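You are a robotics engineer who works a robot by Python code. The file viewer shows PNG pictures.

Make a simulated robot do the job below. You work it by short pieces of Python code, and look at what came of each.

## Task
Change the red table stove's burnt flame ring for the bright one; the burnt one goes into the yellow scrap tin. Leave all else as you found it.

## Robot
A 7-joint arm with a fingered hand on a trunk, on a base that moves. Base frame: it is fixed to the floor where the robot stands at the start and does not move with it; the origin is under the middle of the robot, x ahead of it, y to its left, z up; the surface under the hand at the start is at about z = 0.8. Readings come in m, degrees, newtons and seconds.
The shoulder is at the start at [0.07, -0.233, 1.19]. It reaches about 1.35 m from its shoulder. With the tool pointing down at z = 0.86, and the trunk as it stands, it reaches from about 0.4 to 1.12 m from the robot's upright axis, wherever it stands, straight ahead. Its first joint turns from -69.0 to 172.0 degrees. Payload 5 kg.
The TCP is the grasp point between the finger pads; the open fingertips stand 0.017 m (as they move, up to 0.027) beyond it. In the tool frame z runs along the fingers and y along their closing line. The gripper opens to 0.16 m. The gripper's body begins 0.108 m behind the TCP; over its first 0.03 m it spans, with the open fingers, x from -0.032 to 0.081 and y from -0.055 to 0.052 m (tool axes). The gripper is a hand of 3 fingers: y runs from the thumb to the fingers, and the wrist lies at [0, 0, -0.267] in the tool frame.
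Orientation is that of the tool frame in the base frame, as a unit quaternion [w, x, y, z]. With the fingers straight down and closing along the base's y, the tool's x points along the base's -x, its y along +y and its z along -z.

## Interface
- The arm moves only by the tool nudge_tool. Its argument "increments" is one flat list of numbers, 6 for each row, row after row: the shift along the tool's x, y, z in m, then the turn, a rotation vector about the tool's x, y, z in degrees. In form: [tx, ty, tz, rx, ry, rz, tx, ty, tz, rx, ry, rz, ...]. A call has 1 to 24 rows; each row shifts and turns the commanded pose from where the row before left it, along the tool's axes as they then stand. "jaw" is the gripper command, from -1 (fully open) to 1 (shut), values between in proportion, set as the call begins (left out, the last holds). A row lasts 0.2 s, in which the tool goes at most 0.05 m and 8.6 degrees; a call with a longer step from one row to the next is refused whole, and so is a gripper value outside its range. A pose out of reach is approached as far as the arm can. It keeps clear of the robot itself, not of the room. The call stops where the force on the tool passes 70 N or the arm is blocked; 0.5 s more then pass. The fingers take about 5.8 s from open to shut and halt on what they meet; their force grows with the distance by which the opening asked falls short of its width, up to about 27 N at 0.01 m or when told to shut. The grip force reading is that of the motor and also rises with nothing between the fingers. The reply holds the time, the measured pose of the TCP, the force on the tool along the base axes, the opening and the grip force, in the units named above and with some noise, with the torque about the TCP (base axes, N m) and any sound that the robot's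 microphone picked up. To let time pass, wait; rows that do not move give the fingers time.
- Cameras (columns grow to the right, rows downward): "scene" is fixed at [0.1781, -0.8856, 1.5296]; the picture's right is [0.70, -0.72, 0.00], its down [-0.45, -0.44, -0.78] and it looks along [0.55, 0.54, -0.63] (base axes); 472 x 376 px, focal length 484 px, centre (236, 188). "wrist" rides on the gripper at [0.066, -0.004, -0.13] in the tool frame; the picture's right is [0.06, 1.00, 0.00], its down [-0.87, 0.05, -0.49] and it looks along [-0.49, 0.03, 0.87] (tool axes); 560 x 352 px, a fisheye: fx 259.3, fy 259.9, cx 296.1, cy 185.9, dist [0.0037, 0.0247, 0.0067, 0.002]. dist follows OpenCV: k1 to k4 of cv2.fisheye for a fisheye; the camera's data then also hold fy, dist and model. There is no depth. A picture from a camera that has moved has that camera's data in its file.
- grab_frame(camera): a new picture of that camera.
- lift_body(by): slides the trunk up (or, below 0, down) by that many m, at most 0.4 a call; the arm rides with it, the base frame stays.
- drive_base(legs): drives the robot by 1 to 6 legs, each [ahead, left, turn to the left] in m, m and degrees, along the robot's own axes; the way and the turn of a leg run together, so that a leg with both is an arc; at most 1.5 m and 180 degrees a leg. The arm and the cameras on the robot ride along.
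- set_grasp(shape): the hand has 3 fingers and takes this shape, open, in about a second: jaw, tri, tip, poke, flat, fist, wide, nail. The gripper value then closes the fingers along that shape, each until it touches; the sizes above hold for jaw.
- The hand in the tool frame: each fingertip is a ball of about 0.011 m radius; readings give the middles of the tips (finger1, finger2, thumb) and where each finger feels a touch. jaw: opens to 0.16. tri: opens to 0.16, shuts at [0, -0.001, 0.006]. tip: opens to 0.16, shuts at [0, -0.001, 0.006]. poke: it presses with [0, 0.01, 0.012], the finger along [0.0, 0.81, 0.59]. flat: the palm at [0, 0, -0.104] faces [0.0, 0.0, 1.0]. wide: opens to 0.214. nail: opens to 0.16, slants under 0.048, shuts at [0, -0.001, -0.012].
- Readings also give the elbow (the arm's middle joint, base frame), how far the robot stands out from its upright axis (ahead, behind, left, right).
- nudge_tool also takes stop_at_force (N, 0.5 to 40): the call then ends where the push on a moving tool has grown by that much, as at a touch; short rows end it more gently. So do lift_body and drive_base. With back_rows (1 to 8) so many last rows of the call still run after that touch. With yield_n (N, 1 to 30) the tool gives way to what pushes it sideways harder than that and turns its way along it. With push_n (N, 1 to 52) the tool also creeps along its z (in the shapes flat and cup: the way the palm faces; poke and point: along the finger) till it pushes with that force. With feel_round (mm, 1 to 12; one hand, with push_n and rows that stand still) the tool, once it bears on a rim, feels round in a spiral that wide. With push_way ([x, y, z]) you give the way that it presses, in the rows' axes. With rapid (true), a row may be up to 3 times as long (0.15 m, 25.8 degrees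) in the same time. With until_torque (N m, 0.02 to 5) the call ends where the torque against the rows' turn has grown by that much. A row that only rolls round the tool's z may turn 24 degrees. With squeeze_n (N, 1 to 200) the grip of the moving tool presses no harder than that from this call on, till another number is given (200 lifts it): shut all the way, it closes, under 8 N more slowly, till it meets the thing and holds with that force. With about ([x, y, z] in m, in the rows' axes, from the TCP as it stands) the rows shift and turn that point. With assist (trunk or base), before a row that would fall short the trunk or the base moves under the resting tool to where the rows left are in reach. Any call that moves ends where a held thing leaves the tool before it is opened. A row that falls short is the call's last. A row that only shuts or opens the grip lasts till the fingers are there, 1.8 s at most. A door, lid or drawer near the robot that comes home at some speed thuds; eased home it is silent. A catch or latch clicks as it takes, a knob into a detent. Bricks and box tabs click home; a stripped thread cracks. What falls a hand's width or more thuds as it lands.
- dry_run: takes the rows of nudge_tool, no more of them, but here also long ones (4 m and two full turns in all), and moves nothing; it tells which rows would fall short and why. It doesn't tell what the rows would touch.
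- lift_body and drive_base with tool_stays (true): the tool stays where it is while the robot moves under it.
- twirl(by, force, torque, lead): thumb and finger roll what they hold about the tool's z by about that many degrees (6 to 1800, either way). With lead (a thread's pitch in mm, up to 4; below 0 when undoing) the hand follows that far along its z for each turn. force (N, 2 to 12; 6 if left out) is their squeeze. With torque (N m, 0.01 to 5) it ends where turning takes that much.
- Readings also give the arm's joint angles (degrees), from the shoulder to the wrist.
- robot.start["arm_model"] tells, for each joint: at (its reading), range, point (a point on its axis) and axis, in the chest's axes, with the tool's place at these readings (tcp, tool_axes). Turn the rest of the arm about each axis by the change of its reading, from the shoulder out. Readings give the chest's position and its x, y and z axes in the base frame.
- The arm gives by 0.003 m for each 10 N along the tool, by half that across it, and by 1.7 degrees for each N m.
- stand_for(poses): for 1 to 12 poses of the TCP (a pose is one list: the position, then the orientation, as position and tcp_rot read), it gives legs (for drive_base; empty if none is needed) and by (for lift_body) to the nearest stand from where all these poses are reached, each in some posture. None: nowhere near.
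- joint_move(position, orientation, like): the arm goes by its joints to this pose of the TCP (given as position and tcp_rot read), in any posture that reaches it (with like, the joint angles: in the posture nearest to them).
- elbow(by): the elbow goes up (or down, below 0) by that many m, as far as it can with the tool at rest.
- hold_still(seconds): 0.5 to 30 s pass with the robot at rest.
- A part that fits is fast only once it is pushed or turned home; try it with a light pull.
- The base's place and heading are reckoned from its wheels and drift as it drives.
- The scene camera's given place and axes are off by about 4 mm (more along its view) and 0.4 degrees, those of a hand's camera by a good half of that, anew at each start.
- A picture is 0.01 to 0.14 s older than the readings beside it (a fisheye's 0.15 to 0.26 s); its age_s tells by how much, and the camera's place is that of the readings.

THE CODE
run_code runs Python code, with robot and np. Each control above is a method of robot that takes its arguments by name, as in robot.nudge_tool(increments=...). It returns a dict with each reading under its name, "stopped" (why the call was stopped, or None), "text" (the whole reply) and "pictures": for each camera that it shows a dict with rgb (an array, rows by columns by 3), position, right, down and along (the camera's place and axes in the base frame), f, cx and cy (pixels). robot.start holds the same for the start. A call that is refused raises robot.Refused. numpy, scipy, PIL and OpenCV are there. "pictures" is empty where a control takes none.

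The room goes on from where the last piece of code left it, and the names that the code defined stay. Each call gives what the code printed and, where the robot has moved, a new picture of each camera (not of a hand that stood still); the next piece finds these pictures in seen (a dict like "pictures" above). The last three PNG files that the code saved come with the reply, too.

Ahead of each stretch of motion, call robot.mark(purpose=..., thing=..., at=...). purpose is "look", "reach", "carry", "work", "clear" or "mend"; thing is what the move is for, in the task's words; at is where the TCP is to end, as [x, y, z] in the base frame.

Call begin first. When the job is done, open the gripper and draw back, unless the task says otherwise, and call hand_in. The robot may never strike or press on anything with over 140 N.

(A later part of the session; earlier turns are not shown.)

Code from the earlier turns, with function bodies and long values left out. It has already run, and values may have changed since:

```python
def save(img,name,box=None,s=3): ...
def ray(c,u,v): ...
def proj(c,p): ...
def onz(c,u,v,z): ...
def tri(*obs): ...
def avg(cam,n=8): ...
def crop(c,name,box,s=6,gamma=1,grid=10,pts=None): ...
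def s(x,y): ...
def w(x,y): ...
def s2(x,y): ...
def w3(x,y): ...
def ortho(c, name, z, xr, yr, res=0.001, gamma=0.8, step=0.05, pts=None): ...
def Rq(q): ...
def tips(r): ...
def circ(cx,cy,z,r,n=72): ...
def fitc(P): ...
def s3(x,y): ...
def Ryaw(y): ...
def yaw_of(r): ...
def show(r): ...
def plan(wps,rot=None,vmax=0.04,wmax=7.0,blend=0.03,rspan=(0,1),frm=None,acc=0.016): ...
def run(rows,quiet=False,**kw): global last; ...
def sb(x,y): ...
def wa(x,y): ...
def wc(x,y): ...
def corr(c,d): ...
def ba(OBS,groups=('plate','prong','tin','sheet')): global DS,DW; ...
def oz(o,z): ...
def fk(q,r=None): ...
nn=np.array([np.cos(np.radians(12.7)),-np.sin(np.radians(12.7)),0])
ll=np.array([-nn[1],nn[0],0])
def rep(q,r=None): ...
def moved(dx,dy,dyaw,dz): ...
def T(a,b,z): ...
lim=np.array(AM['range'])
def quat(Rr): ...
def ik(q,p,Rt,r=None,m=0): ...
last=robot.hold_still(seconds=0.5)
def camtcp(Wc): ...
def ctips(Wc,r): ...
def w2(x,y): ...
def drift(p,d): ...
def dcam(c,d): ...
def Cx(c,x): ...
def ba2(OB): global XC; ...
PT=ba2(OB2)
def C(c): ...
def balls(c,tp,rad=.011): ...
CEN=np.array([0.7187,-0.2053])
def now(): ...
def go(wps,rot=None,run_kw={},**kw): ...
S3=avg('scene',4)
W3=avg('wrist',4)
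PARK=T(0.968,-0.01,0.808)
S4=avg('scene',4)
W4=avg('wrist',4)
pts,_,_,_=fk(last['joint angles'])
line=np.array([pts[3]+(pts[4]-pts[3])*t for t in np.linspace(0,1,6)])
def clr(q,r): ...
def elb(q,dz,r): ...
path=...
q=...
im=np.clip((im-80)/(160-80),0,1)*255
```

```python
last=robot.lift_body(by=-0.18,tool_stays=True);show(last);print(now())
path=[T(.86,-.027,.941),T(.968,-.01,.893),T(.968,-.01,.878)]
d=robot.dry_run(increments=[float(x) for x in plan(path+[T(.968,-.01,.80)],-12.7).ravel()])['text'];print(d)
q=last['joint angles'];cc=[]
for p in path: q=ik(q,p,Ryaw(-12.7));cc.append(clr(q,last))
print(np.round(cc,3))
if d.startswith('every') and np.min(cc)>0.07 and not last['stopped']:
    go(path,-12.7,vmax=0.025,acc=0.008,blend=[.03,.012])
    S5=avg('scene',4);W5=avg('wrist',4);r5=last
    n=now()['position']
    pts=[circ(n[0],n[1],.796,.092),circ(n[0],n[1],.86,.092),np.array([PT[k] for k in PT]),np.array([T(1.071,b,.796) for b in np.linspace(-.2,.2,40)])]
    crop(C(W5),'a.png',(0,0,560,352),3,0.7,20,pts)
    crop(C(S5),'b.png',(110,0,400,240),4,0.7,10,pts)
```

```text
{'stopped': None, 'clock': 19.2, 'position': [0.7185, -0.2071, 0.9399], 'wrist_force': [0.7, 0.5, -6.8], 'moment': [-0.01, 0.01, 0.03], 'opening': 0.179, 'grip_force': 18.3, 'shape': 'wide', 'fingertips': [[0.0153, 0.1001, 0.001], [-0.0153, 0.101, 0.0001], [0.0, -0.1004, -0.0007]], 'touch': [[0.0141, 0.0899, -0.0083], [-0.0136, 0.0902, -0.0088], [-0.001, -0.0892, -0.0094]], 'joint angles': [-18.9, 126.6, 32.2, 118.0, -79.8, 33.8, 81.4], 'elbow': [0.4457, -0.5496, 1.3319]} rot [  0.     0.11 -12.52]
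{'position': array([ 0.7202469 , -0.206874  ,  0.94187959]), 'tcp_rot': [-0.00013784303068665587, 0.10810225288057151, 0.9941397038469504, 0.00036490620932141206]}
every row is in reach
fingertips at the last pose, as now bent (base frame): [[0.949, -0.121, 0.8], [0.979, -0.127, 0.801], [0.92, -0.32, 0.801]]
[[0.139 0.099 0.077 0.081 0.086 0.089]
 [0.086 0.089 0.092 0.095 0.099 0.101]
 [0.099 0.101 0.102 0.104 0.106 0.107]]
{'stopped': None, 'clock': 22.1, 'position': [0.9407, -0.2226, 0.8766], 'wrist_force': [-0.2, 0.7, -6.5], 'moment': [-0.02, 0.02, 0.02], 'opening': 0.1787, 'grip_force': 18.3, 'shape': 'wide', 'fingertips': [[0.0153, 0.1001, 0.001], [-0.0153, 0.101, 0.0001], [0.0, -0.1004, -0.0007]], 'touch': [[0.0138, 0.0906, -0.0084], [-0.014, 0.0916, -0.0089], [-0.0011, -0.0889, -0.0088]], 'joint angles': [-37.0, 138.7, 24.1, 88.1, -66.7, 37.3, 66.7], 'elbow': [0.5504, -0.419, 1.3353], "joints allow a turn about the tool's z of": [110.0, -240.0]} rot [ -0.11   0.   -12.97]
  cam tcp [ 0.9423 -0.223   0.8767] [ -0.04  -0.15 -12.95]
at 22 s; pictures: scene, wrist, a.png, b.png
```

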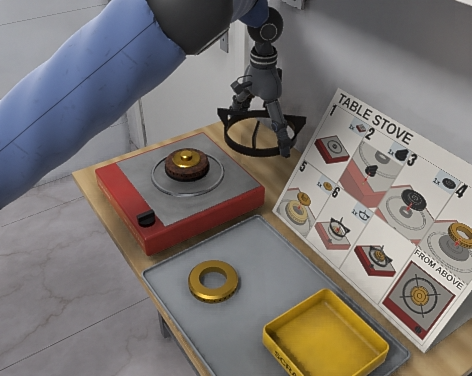

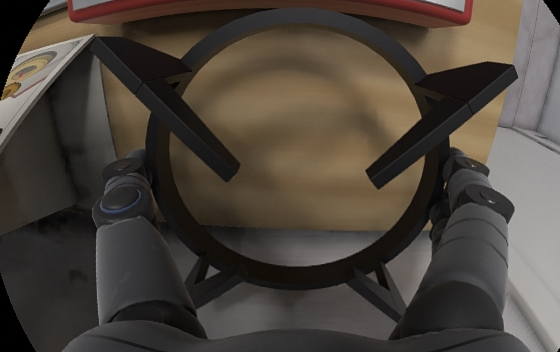

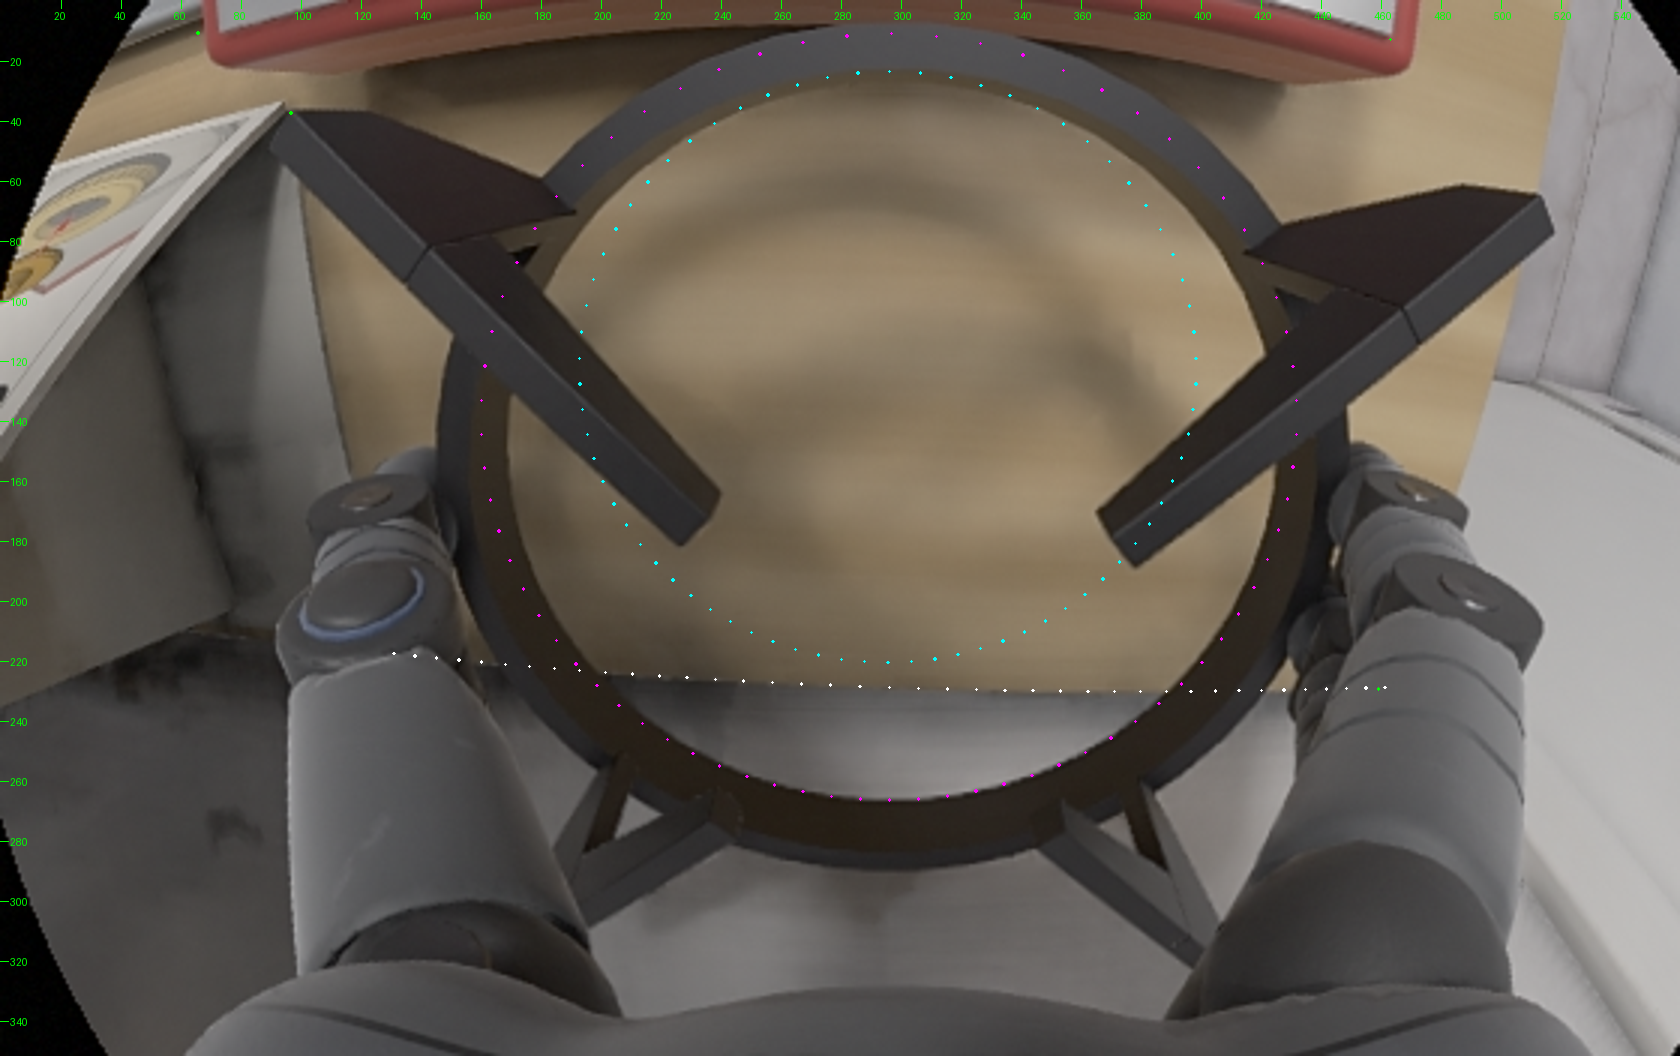

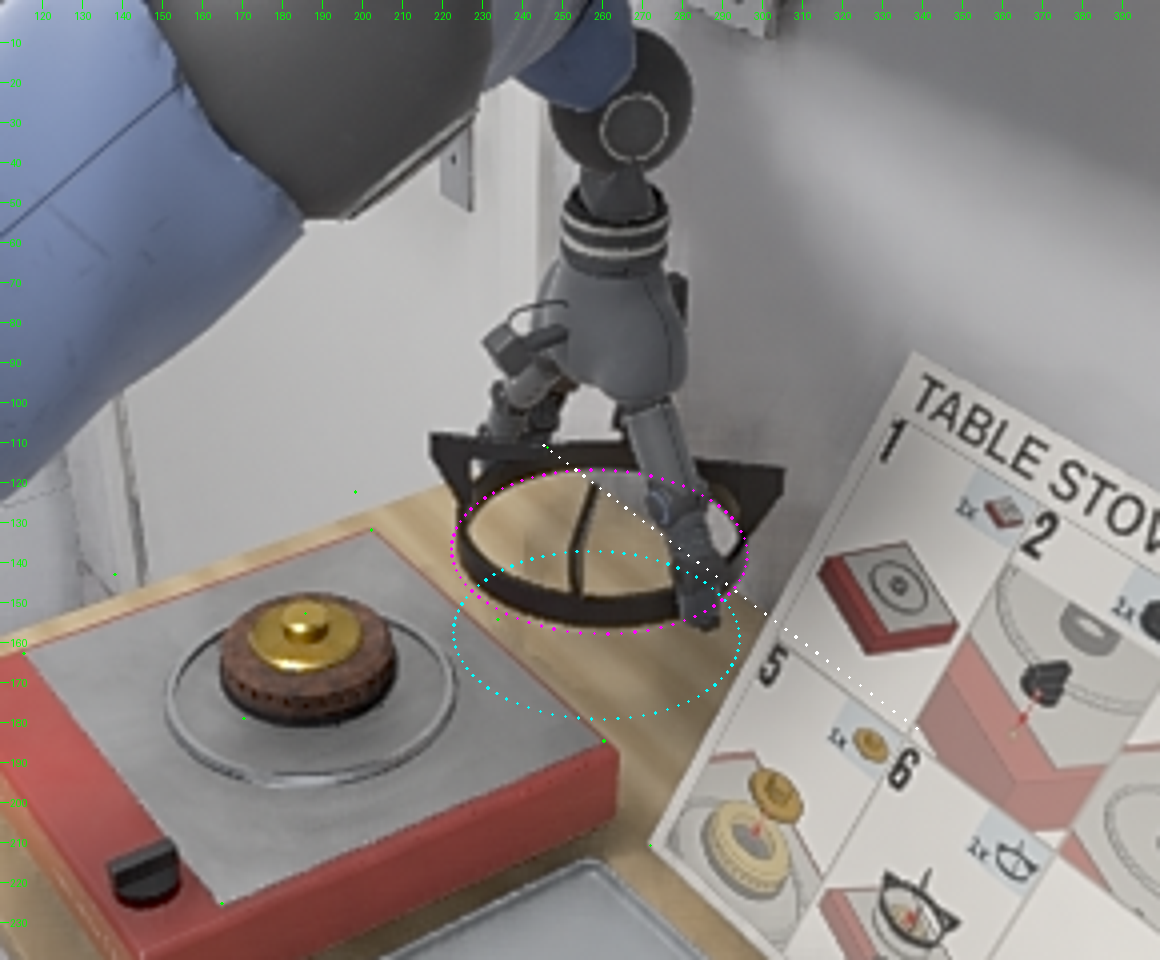

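```python
go([T(.970,-.01,.822)],-12.7,vmax=0.015,acc=0.007)
run([[0,0,.003,0,0,0]]*9,stop_at_force=4);print(now())
```

```text
{'stopped': None, 'clock': 23.5, 'position': [0.942, -0.2212, 0.8216], 'wrist_force': [0.2, 0.5, -5.7], 'moment': [-0.01, 0.02, 0.01], 'opening': 0.1787, 'grip_force': 18.4, 'shape': 'wide', 'fingertips': [[0.0153, 0.1001, 0.001], [-0.0153, 0.101, 0.0001], [0.0, -0.1004, -0.0007]], 'touch': [[0.0141, 0.0897, -0.0083], [-0.0139, 0.0914, -0.0093], [-0.0011, -0.0881, -0.009]], 'joint angles': [-40.5, 137.3, 24.4, 89.4, -63.4, 34.0, 68.4], 'elbow': [0.562, -0.424, 1.3101], "joints allow a turn about the tool's z of": [110.0, -250.0]} rot [ -0.11   0.23 -12.52]
  cam tcp [ 0.9432 -0.2219  0.8219] [ -0.25   0.05 -12.45]
{'stopped': "stopped in row 6: the force on the tool changed by as much as was asked; the commanded pose now lies on the row's line, as far along as the tool got", 'clock': 25.2, 'position': [0.9409, -0.2228, 0.8124], 'wrist_force': [0.3, -0.6, -4.4], 'moment': [0.02, 0.0, -0.02], 'opening': 0.1787, 'grip_force': 18.3, 'shape': 'wide', 'fingertips': [[0.0153, 0.1001, 0.001], [-0.0153, 0.101, 0.0001], [0.0, -0.1004, -0.0007]], 'touch': [[0.0139, 0.0897, -0.0093], [-0.0137, 0.0911, -0.009], [-0.0012, -0.0888, -0.0088]], 'joint angles': [-41.1, 136.9, 24.4, 89.8, -62.7, 33.3, 68.8], 'elbow': [0.5716, -0.429, 1.306], "joints allow a turn about the tool's z of": [110.0, -250.0], 'stopped in row 6': "the force on the tool changed by as much as was asked; the commanded pose now lies on the row's line, as far along as the tool got"} rot [  0.     0.23 -12.4 ]
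{'position': array([ 0.9436123 , -0.22144255,  0.81191699]), 'tcp_rot': [-0.0006152261981200848, 0.10845245635041349, 0.9941014207343551, 0.00022694101291600202]}
at 25 s; pictures: scene, wrist
```

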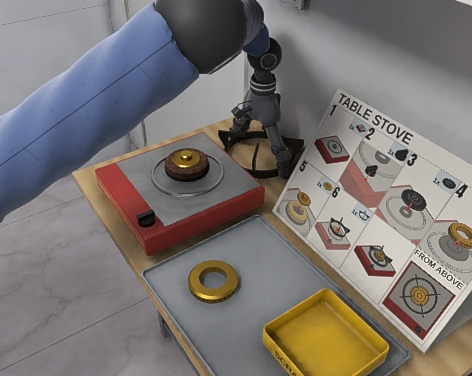

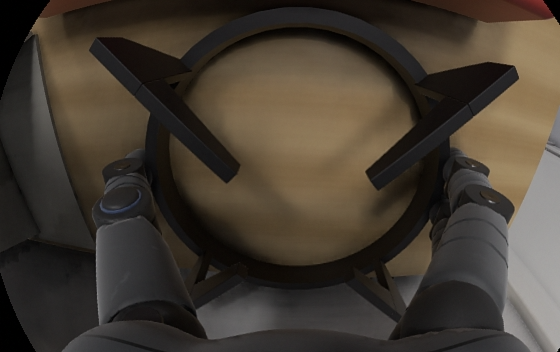

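```python
G_PARK=now();Wp0=avg('wrist',3)
robot.mark(purpose='clear',thing='pan support',at=T(.968,-.01,.89).round(4).tolist())
run(np.zeros((1,6)),jaw=-0.9)
Wp1=avg('wrist',3);print(now())
go([T(.968,-.01,.89)],-12.7,vmax=0.025,acc=0.01)
robot.mark(purpose='reach',thing='burner cap',at=[*CEN,0.925])
def J(o): return 1-2*o/0.214
CAPXY=CEN-0.0025*ll[:2]
go([T(.86,-.027,.943),[*CAPXY,.953]],-12.7,dict(jaw=J(0.045)),vmax=0.012,acc=0.006)
S6=avg('scene',4);W6=avg('wrist',4);r6=last
```

```text
{'stopped': None, 'clock': 26.3, 'position': [0.9408, -0.2223, 0.8121], 'wrist_force': [-0.3, 0.0, 0.3], 'mean force': [0.0, -0.11, -1.2], 'moment': [-0.04, -0.02, -0.02], 'opening': 0.2043, 'grip_force': 0.1, 'shape': 'wide', 'fingertips': [[0.0155, 0.1121, -0.0088], [-0.0153, 0.112, -0.0081], [-0.0005, -0.1121, -0.0099]], 'joint angles': [-41.2, 136.9, 24.5, 89.7, -62.7, 33.4, 68.8], 'elbow': [0.5704, -0.4245, 1.3071], "joints allow a turn about the tool's z of": [110.0, -250.0]} rot [  0.     0.23 -12.52]
{'position': array([ 0.94353597, -0.22094374,  0.811671  ]), 'tcp_rot': [-0.000943836854206568, 0.108619158878439, 0.9940827707471428, 0.0006575714536665001]}
{'stopped': None, 'clock': 27.9, 'position': [0.9393, -0.222, 0.8913], 'wrist_force': [-0.2, 0.2, -0.3], 'moment': [-0.02, -0.02, 0.01], 'opening': 0.2038, 'grip_force': 0.1, 'shape': 'wide', 'fingertips': [[0.0155, 0.1121, -0.0088], [-0.0153, 0.112, -0.0081], [-0.0006, -0.1146, -0.01]], 'joint angles': [-36.1, 139.4, 23.4, 87.4, -67.0, 38.8, 65.5], 'elbow': [0.5455, -0.4159, 1.3433], "joints allow a turn about the tool's z of": [110.0, -240.0]} rot [  0.11   0.23 -12.52]
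  cam tcp [ 0.9415 -0.2237  0.8913] [  0.1    0.05 -12.39]
{'stopped': None, 'clock': 32.5, 'position': [0.7177, -0.2048, 0.951], 'wrist_force': [-0.3, 0.3, -0.3], 'moment': [-0.01, 0.03, -0.02], 'opening': 0.0439, 'grip_force': 0.0, 'shape': 'wide', 'fingertips': [[0.0142, 0.0321, 0.0056], [-0.0154, 0.0325, 0.0053], [0.0003, -0.0348, 0.0043]], 'joint angles': [-13.6, 132.5, 23.0, 118.1, -71.5, 37.5, 82.8], 'elbow': [0.4156, -0.5205, 1.3779], "joints allow a turn about the tool's z of": [90.0, -260.0]} rot [  0.11   0.23 -12.97]
  cam tcp [ 0.7187 -0.2056  0.9515] [  0.13   0.06 -12.89]
at 33 s; pictures: scene, wrist
```

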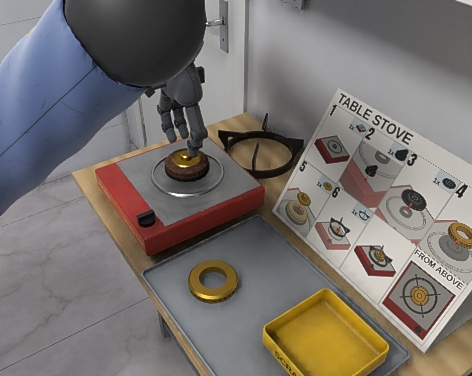

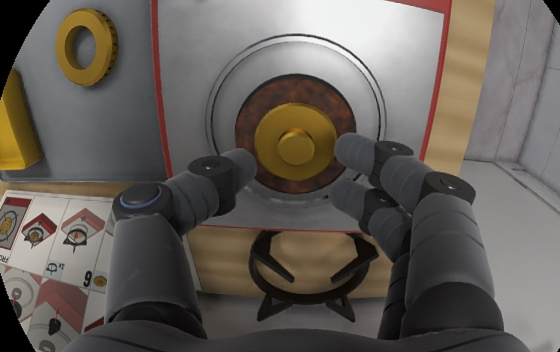

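```python
def wv(c): return lambda x,y:(c,x/3-.5,y/3-.5)
f3=wv(W3)
def zfit(obs,cen=CEN):
    best=min(((np.linalg.norm(fitc([oz(o,z) for o in obs])[:2]-cen),z) for z in np.arange(.85,.93,.0005)))
    return round(best[1],4),fitc([oz(o,best[1]) for o in obs])
print('knob top',zfit([f3(*p) for p in[(905,608),(828,665),(984,665),(905,729)]]))
print('cap outer',zfit([f3(*p) for p in[(905,430),(710,600),(1096,600),(905,760)]]))
def zr(o,r,cen=CEN):
    zs=np.arange(.86,.93,.0002);d=np.array([np.linalg.norm(oz(o,z)[:2]-cen) for z in zs]);return round(zs[np.argmin(abs(d-r))],4)
print('knob base',zr(f3(905,551),.0127),'knob shoulder',zr(f3(905,588),.0127),'cap low edge',zr(f3(905,430),.0315))
pts=[circ(*CEN,.9153,.011,24),circ(*CEN,.901,.0127,24),circ(*CEN,.897,.0315),circ(*CEN,.896,.043),circ(*CEN,.879,.047),circ(*CEN,.872,.049),balls(C(W6),ctips(W6,r6))]
crop(C(W3),'a.png',(200,80,400,280),6,0.7,10,pts[:-1])
crop(C(S5),'b.png',(155,135,220,190),18,0.7,10,pts[:-1])
crop(C(W6),'c.png',(200,50,400,230),6,0.7,10,pts)
```

```text
knob top (np.float64(0.9155), array([ 0.7188, -0.2056,  0.0112,  0.0002]))
cap outer (np.float64(0.901), array([ 0.7188, -0.2056,  0.0314,  0.0001]))
knob base 0.9024 knob shoulder 0.9132 cap low edge 0.9014
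at 33 s; pictures: a.png, b.png, c.png
```

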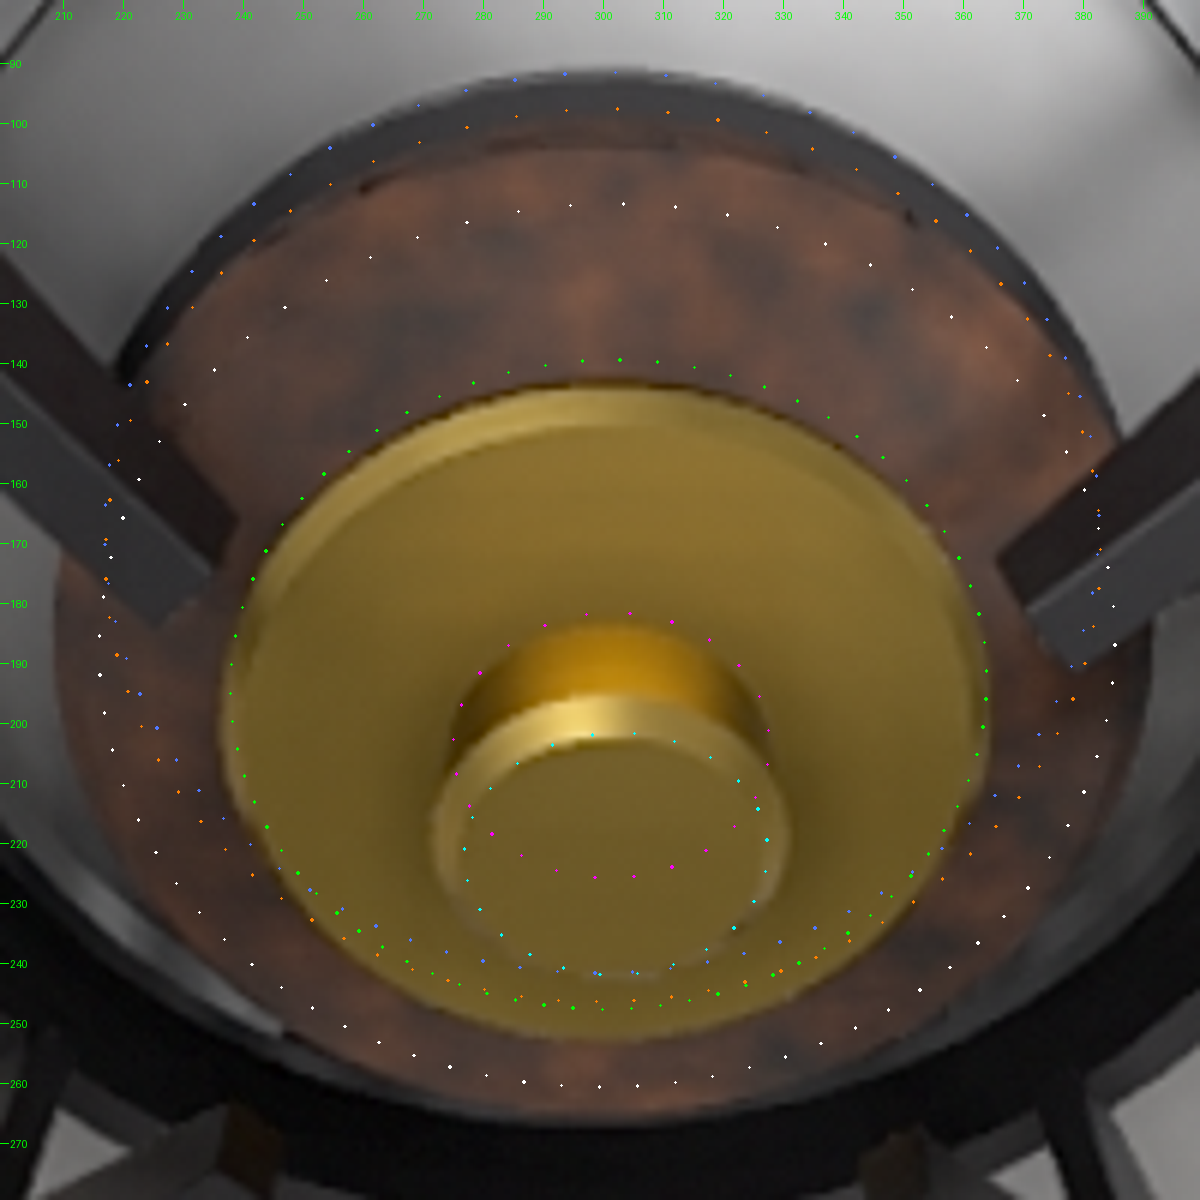

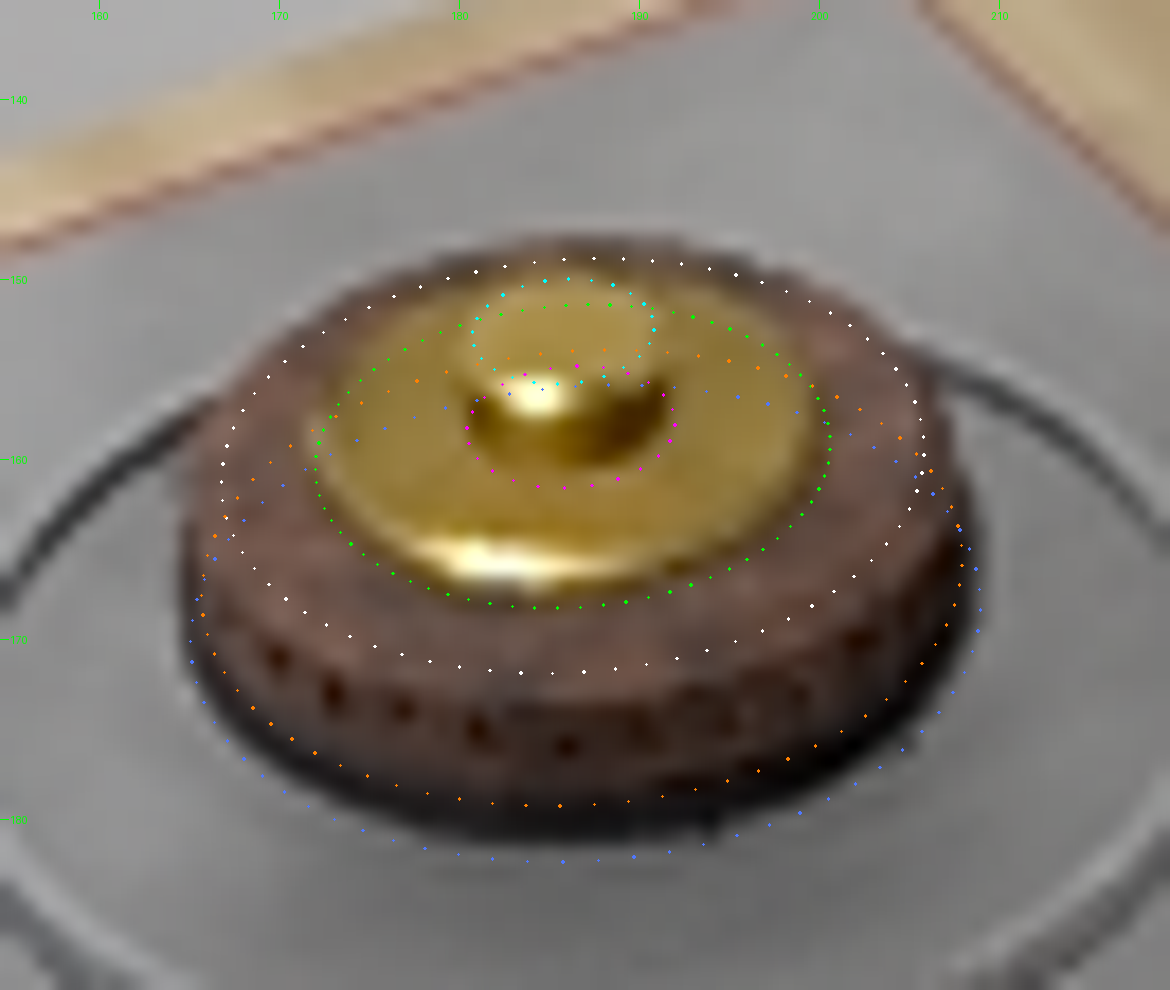

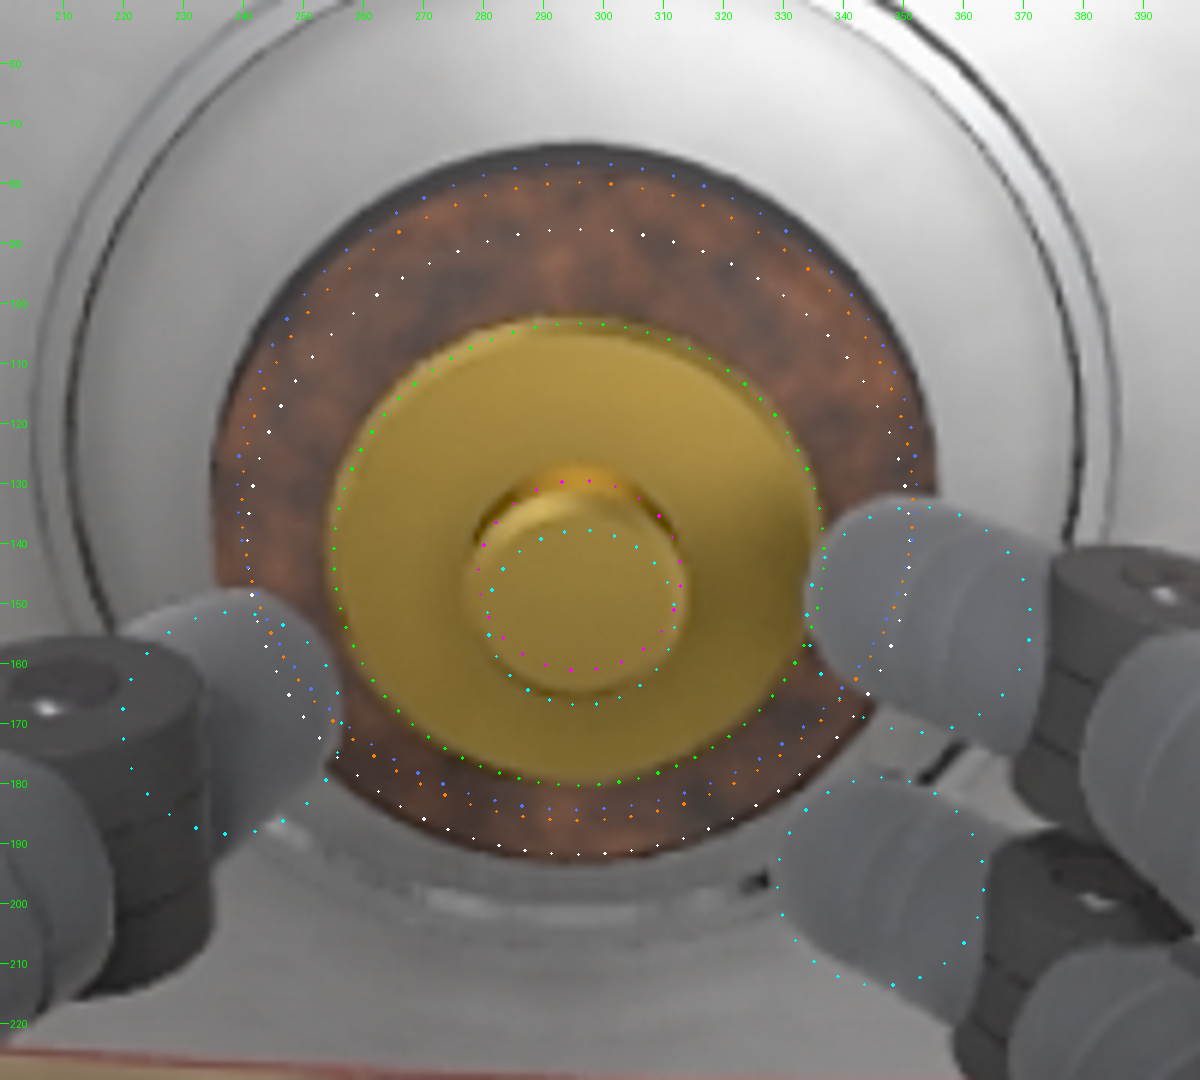

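```python
robot.mark(purpose='reach',thing='burner cap',at=[.7175,-.2074,.9195])
go([[.7175,-.2074,.926]],-12.7,dict(jaw=J(0.031)),vmax=0.008,acc=0.005)
run([[0,0,.002,0,0,0]]*5,stop_at_force=2.0);print(now())
W7=avg('wrist',3);r7=last
crop(C(W7),'c.png',(200,80,400,260),6,0.7,10,[circ(*CEN,.9153,.011,24),balls(C(W7),ctips(W7,r7))])
```

```text
{'stopped': None, 'clock': 33.8, 'position': [0.7159, -0.2075, 0.9253], 'wrist_force': [-0.1, -0.3, -0.3], 'moment': [-0.02, 0.01, 0.02], 'opening': 0.0307, 'grip_force': 0.0, 'shape': 'wide', 'fingertips': [[0.0149, 0.0262, 0.0053], [-0.0154, 0.0263, 0.006], [0.0004, -0.028, 0.0051]], 'joint angles': [-14.7, 131.3, 22.3, 119.5, -70.3, 35.3, 83.9], 'elbow': [0.4235, -0.5252, 1.3712], "joints allow a turn about the tool's z of": [90.0, -260.0]} rot [  0.11   0.34 -12.86]
  cam tcp [ 0.7178 -0.2085  0.925 ] [  0.1    0.18 -12.97]
{'stopped': "stopped in row 3: the force on the tool changed by as much as was asked; the commanded pose now lies on the row's line, as far along as the tool got", 'clock': 34.9, 'position': [0.7154, -0.2079, 0.9237], 'wrist_force': [0.5, -0.9, 0.4], 'moment': [0.01, -0.05, 0.0], 'opening': 0.0312, 'grip_force': 0.1, 'shape': 'wide', 'fingertips': [[0.0149, 0.0262, 0.0053], [-0.0148, 0.0248, 0.0062], [0.0004, -0.028, 0.0051]], 'touch': [None, [-0.021, 0.0241, 0.0185], None], 'joint angles': [-14.8, 131.2, 22.4, 119.6, -70.1, 35.0, 84.1], 'elbow': [0.4247, -0.5273, 1.3692], "joints allow a turn about the tool's z of": [90.0, -260.0], 'stopped in row 3': "the force on the tool changed by as much as was asked; the commanded pose now lies on the row's line, as far along as the tool got"} rot [  0.11   0.46 -12.97]
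{'position': array([ 0.71689422, -0.20879247,  0.92257708]), 'tcp_rot': [-0.0008617674531631986, 0.11272409697747543, 0.993624948234042, 0.0014133521736502377]}
at 35 s; pictures: scene, wrist, c.png
```

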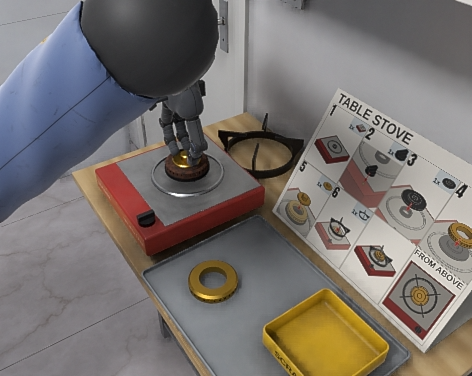

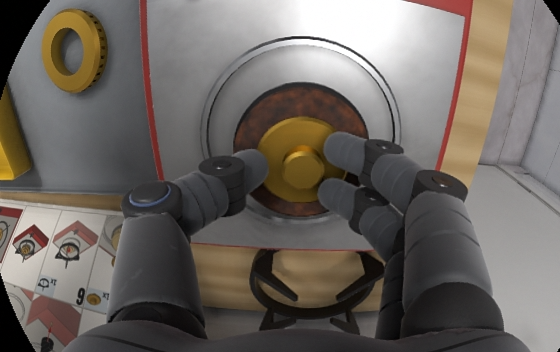

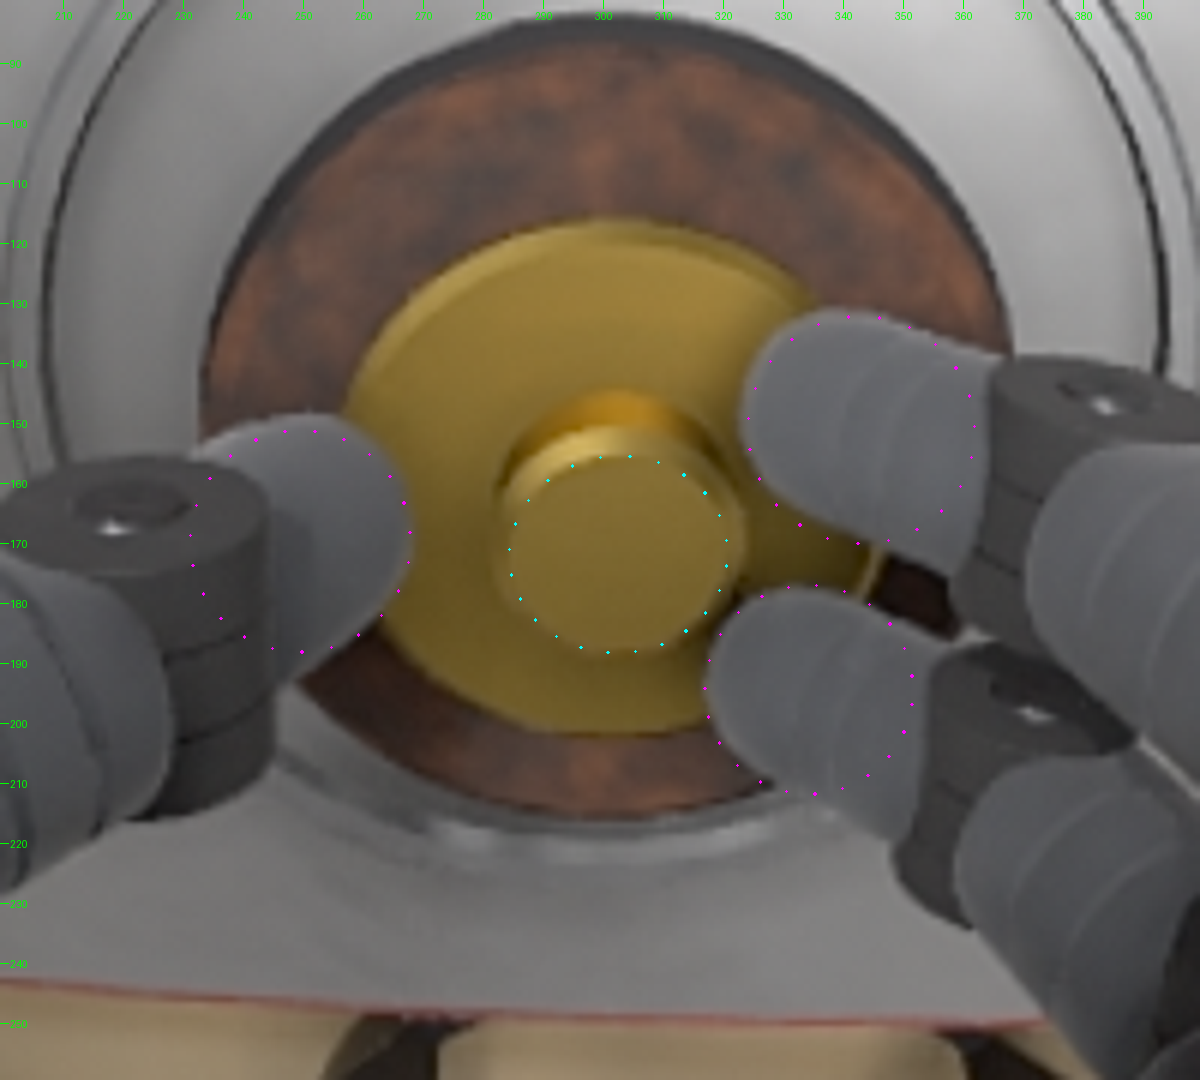

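```python
run([[-0.0005,0.001,.001,0,0,0]]+[[0]*6]*4,jaw=1,squeeze_n=9);print(now())
W8=avg('wrist',3);r8=last;G_CAP=now()
crop(C(W8),'c.png',(200,80,400,260),6,0.7,10,[circ(*CEN,.9153,.011,24),balls(C(W8),ctips(W8,r8))])
```

```text
{'stopped': None, 'clock': 36.3, 'position': [0.7162, -0.207, 0.9231], 'wrist_force': [-0.6, 0.1, 4.1], 'mean force': [-0.16, 0.15, 3.93], 'moment': [-0.07, 0.03, 0.0], 'opening': 0.0188, 'grip_force': 5.9, 'shape': 'wide', 'fingertips': [[0.0155, 0.0181, 0.0056], [-0.0152, 0.0205, 0.0058], [0.0005, -0.0195, 0.0046]], 'touch': [[0.0083, 0.0104, 0.008], [-0.0107, 0.0134, 0.01], [-0.0021, -0.0157, 0.0138]], 'joint angles': [-15.0, 131.3, 22.4, 119.5, -70.1, 35.0, 84.1], 'elbow': [0.4241, -0.5265, 1.3686], "joints allow a turn about the tool's z of": [90.0, -260.0]} rot [  0.11   0.46 -12.97]
{'position': array([ 0.71795941, -0.20857086,  0.9225317 ]), 'tcp_rot': [-0.0012757992768947658, 0.11188600524358906, 0.99372022001457, -0.0001360184955551436]}
at 36 s; pictures: scene, wrist, c.png
```

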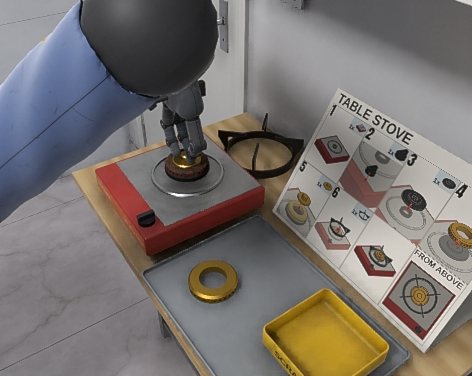

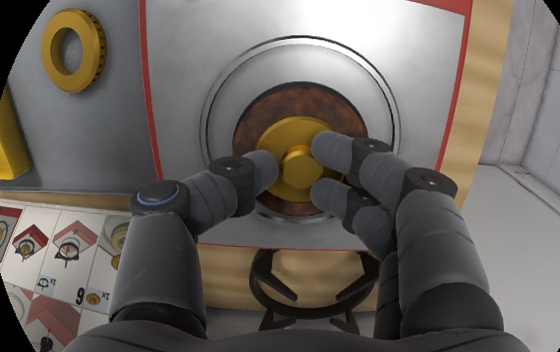

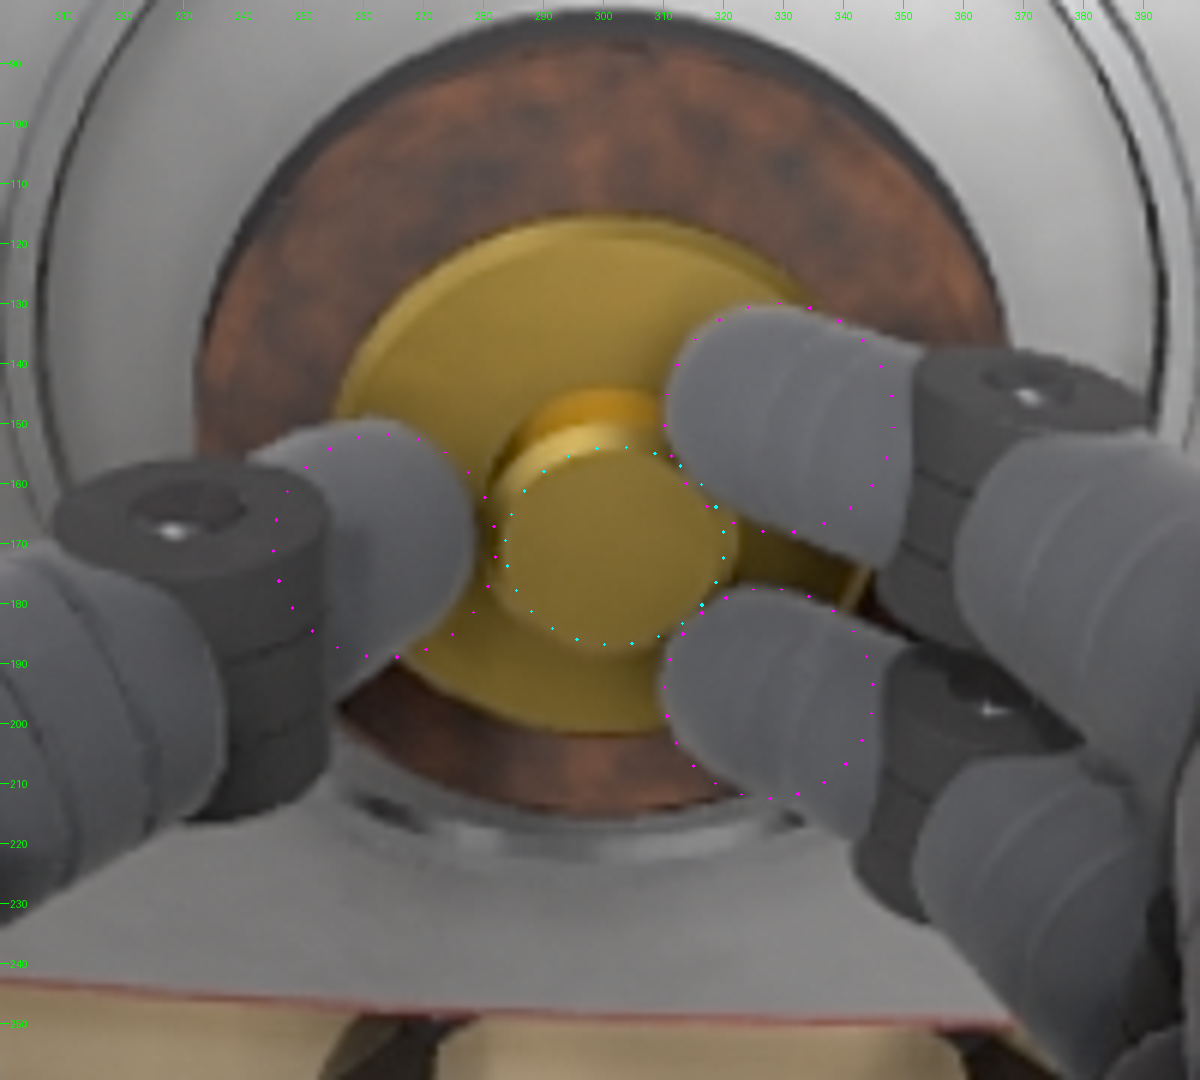

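```python
CPARK=T(.775,-.29,.83)
robot.mark(purpose='carry',thing='burner cap',at=CPARK.round(4).tolist())
run([[0]*6]+[[0,0,-d,0,0,0] for d in (.002,.004,.006,.008,.008,.008,.005)]);print(now())
W9=avg('wrist',3);S9=avg('scene',4);r9=last
crop(C(W9),'c.png',(200,50,400,230),6,0.7,10)
crop(C(S9),'b.png',(150,105,230,190),12,0.7,10)
```

```text
{'stopped': 'stopped in row 6: the held thing left the tool; the commanded pose is now the measured one', 'clock': 37.6, 'position': [0.7148, -0.2062, 0.9428], 'wrist_force': [1.1, -0.4, 1.3], 'moment': [0.01, -0.01, 0.03], 'opening': 0.0122, 'grip_force': 0.1, 'shape': 'wide', 'fingertips': [[0.0149, 0.0145, 0.0053], [-0.0148, 0.0159, 0.0046], [0.0007, -0.0138, 0.0028]], 'joint angles': [-13.8, 132.1, 22.6, 118.7, -71.0, 36.8, 83.3], 'elbow': [0.4171, -0.5235, 1.3787], "joints allow a turn about the tool's z of": [90.0, -260.0], 'stopped in row 6': 'the held thing left the tool; the commanded pose is now the measured one'} rot [  0.23   0.46 -12.86]
{'position': array([ 0.71679208, -0.20716008,  0.94330756]), 'tcp_rot': [-0.002138230224471031, 0.11162119629663624, 0.9937472331631154, 0.0016040852432563867]}
at 38 s; pictures: scene, wrist, c.png, b.png
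```

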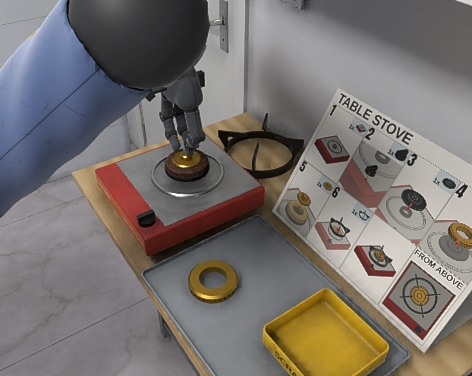

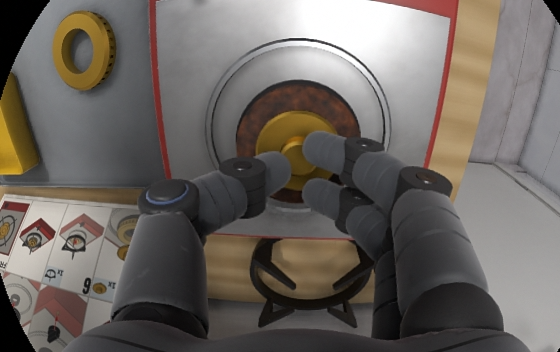

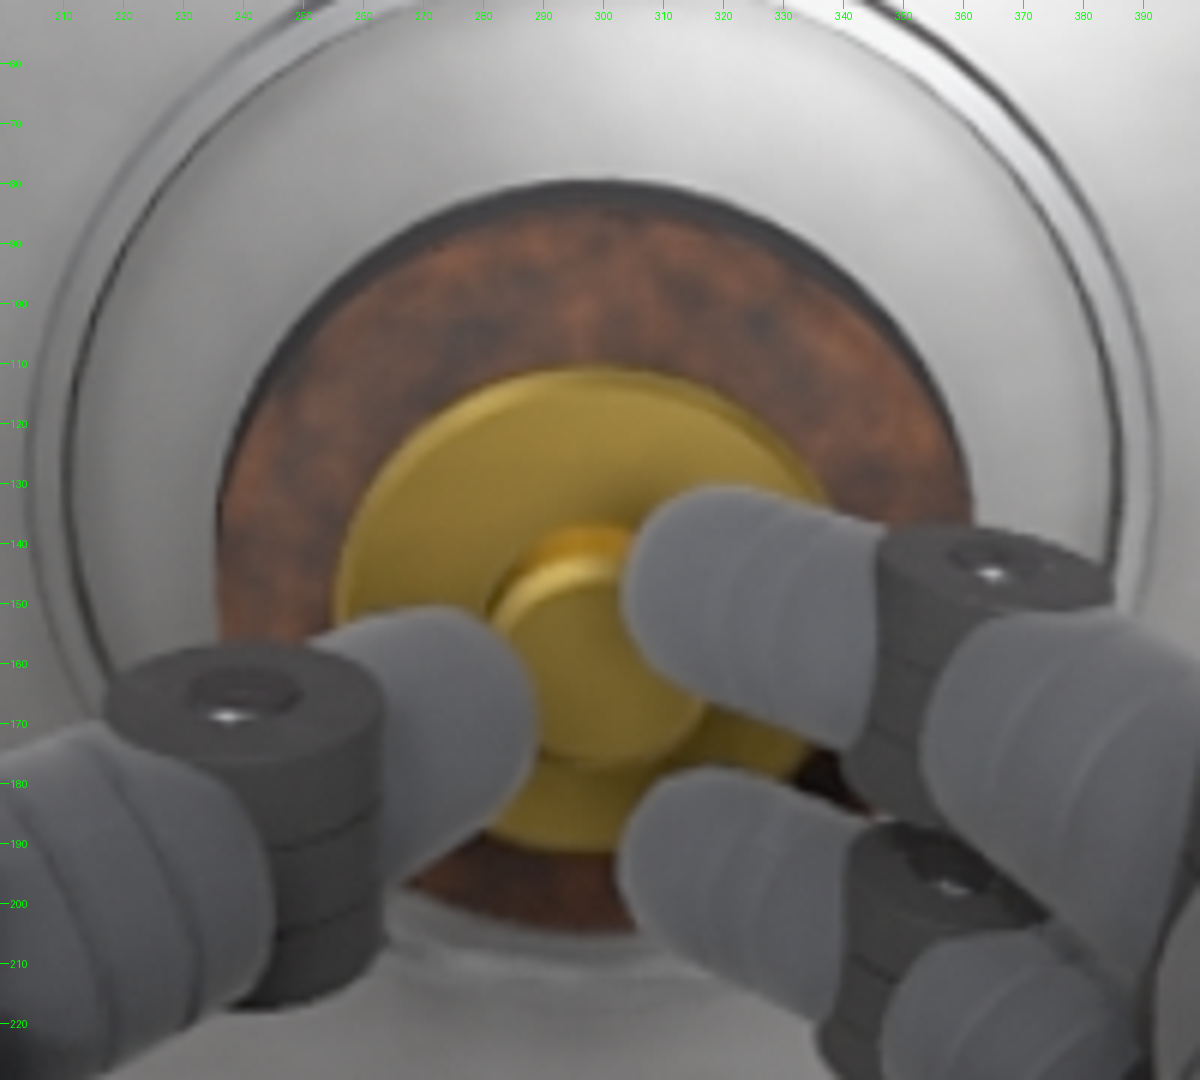

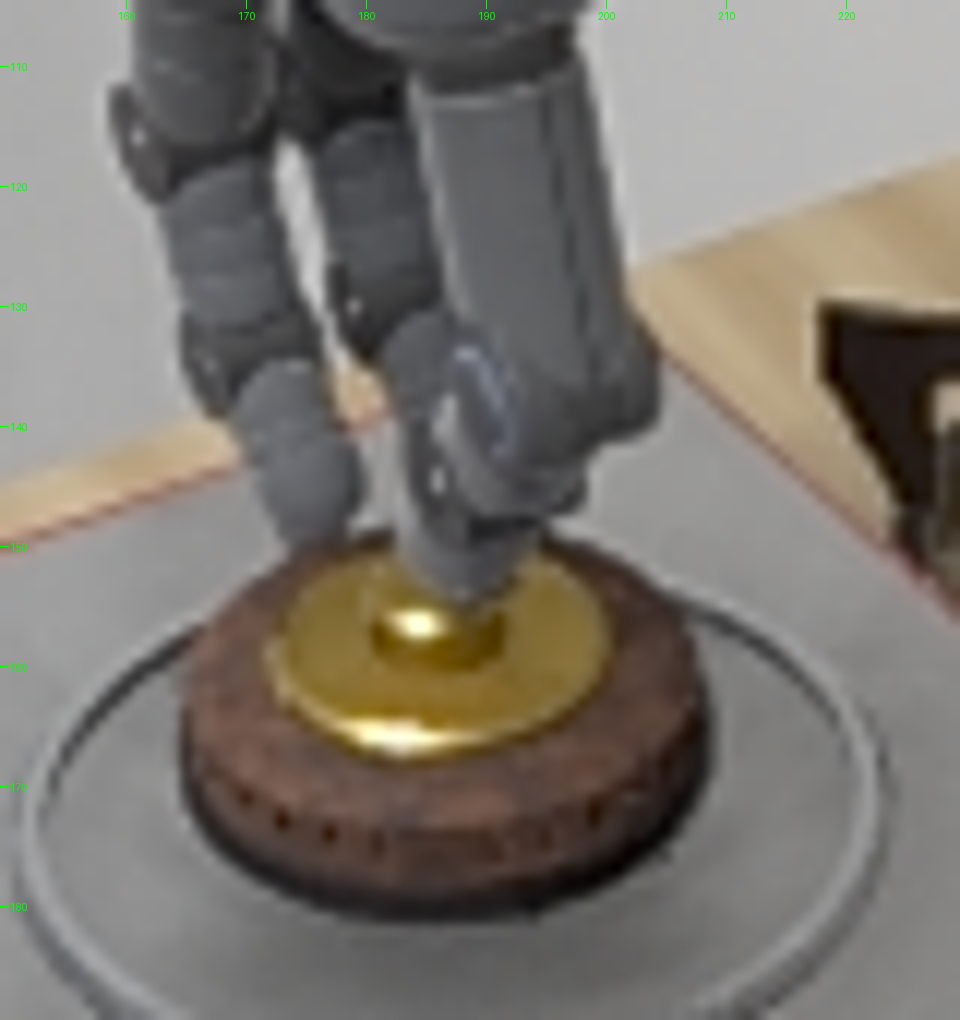

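```python
robot.mark(purpose='mend',thing='burner cap',at=[.7185,-.2045,.906])
last=robot.set_grasp(shape='nail');show(last)
def Jn(o): return 1-2*o/0.16
run(np.zeros((21,6)),jaw=Jn(0.038));print(now())
W10=avg('wrist',3);S10=avg('scene',6);r10=last
crop(C(W10),'c.png',(180,70,420,270),6,0.7,10,[balls(C(W10),ctips(W10,r10))])
crop(C(S10),'b.png',(140,90,230,190),12,0.7,10,[balls(C(S10),ctips(W10,r10))])
```

```text
{'stopped': None, 'clock': 38.7, 'position': [0.7147, -0.2063, 0.9424], 'wrist_force': [0.2, -1.0, -0.7], 'moment': [-0.02, -0.02, 0.03], 'opening': 0.16, 'grip_force': 0.1, 'shape': 'nail', 'fingertips': [[0.0154, 0.0863, 0.0078], [-0.015, 0.0878, 0.0068], [0.0001, -0.0868, 0.0066]], 'joint angles': [-13.8, 132.2, 22.7, 118.7, -71.0, 36.8, 83.3], 'elbow': [0.4168, -0.5215, 1.3779]} rot [  0.11   0.46 -12.86]
{'stopped': None, 'clock': 45.6, 'position': [0.7147, -0.2063, 0.9424], 'wrist_force': [0.1, -0.1, -0.1], 'mean force': [-0.07, 0.04, -0.01], 'moment': [-0.01, 0.01, -0.02], 'opening': 0.0379, 'grip_force': 0.0, 'shape': 'nail', 'fingertips': [[0.0149, 0.0291, -0.0126], [-0.015, 0.0287, -0.012], [-0.0002, -0.0316, -0.0125]], 'joint angles': [-13.8, 132.2, 22.7, 118.7, -71.0, 36.8, 83.3], 'elbow': [0.4168, -0.5215, 1.3779], "joints allow a turn about the tool's z of": [90.0, -260.0]} rot [  0.11   0.46 -12.86]
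{'position': array([ 0.71779402, -0.20750507,  0.94264374]), 'tcp_rot': [-0.001157983030262034, 0.11246801471639038, 0.9936545786473302, 0.0004278717707622904]}
at 46 s; pictures: scene, wrist, c.png, b.png
```

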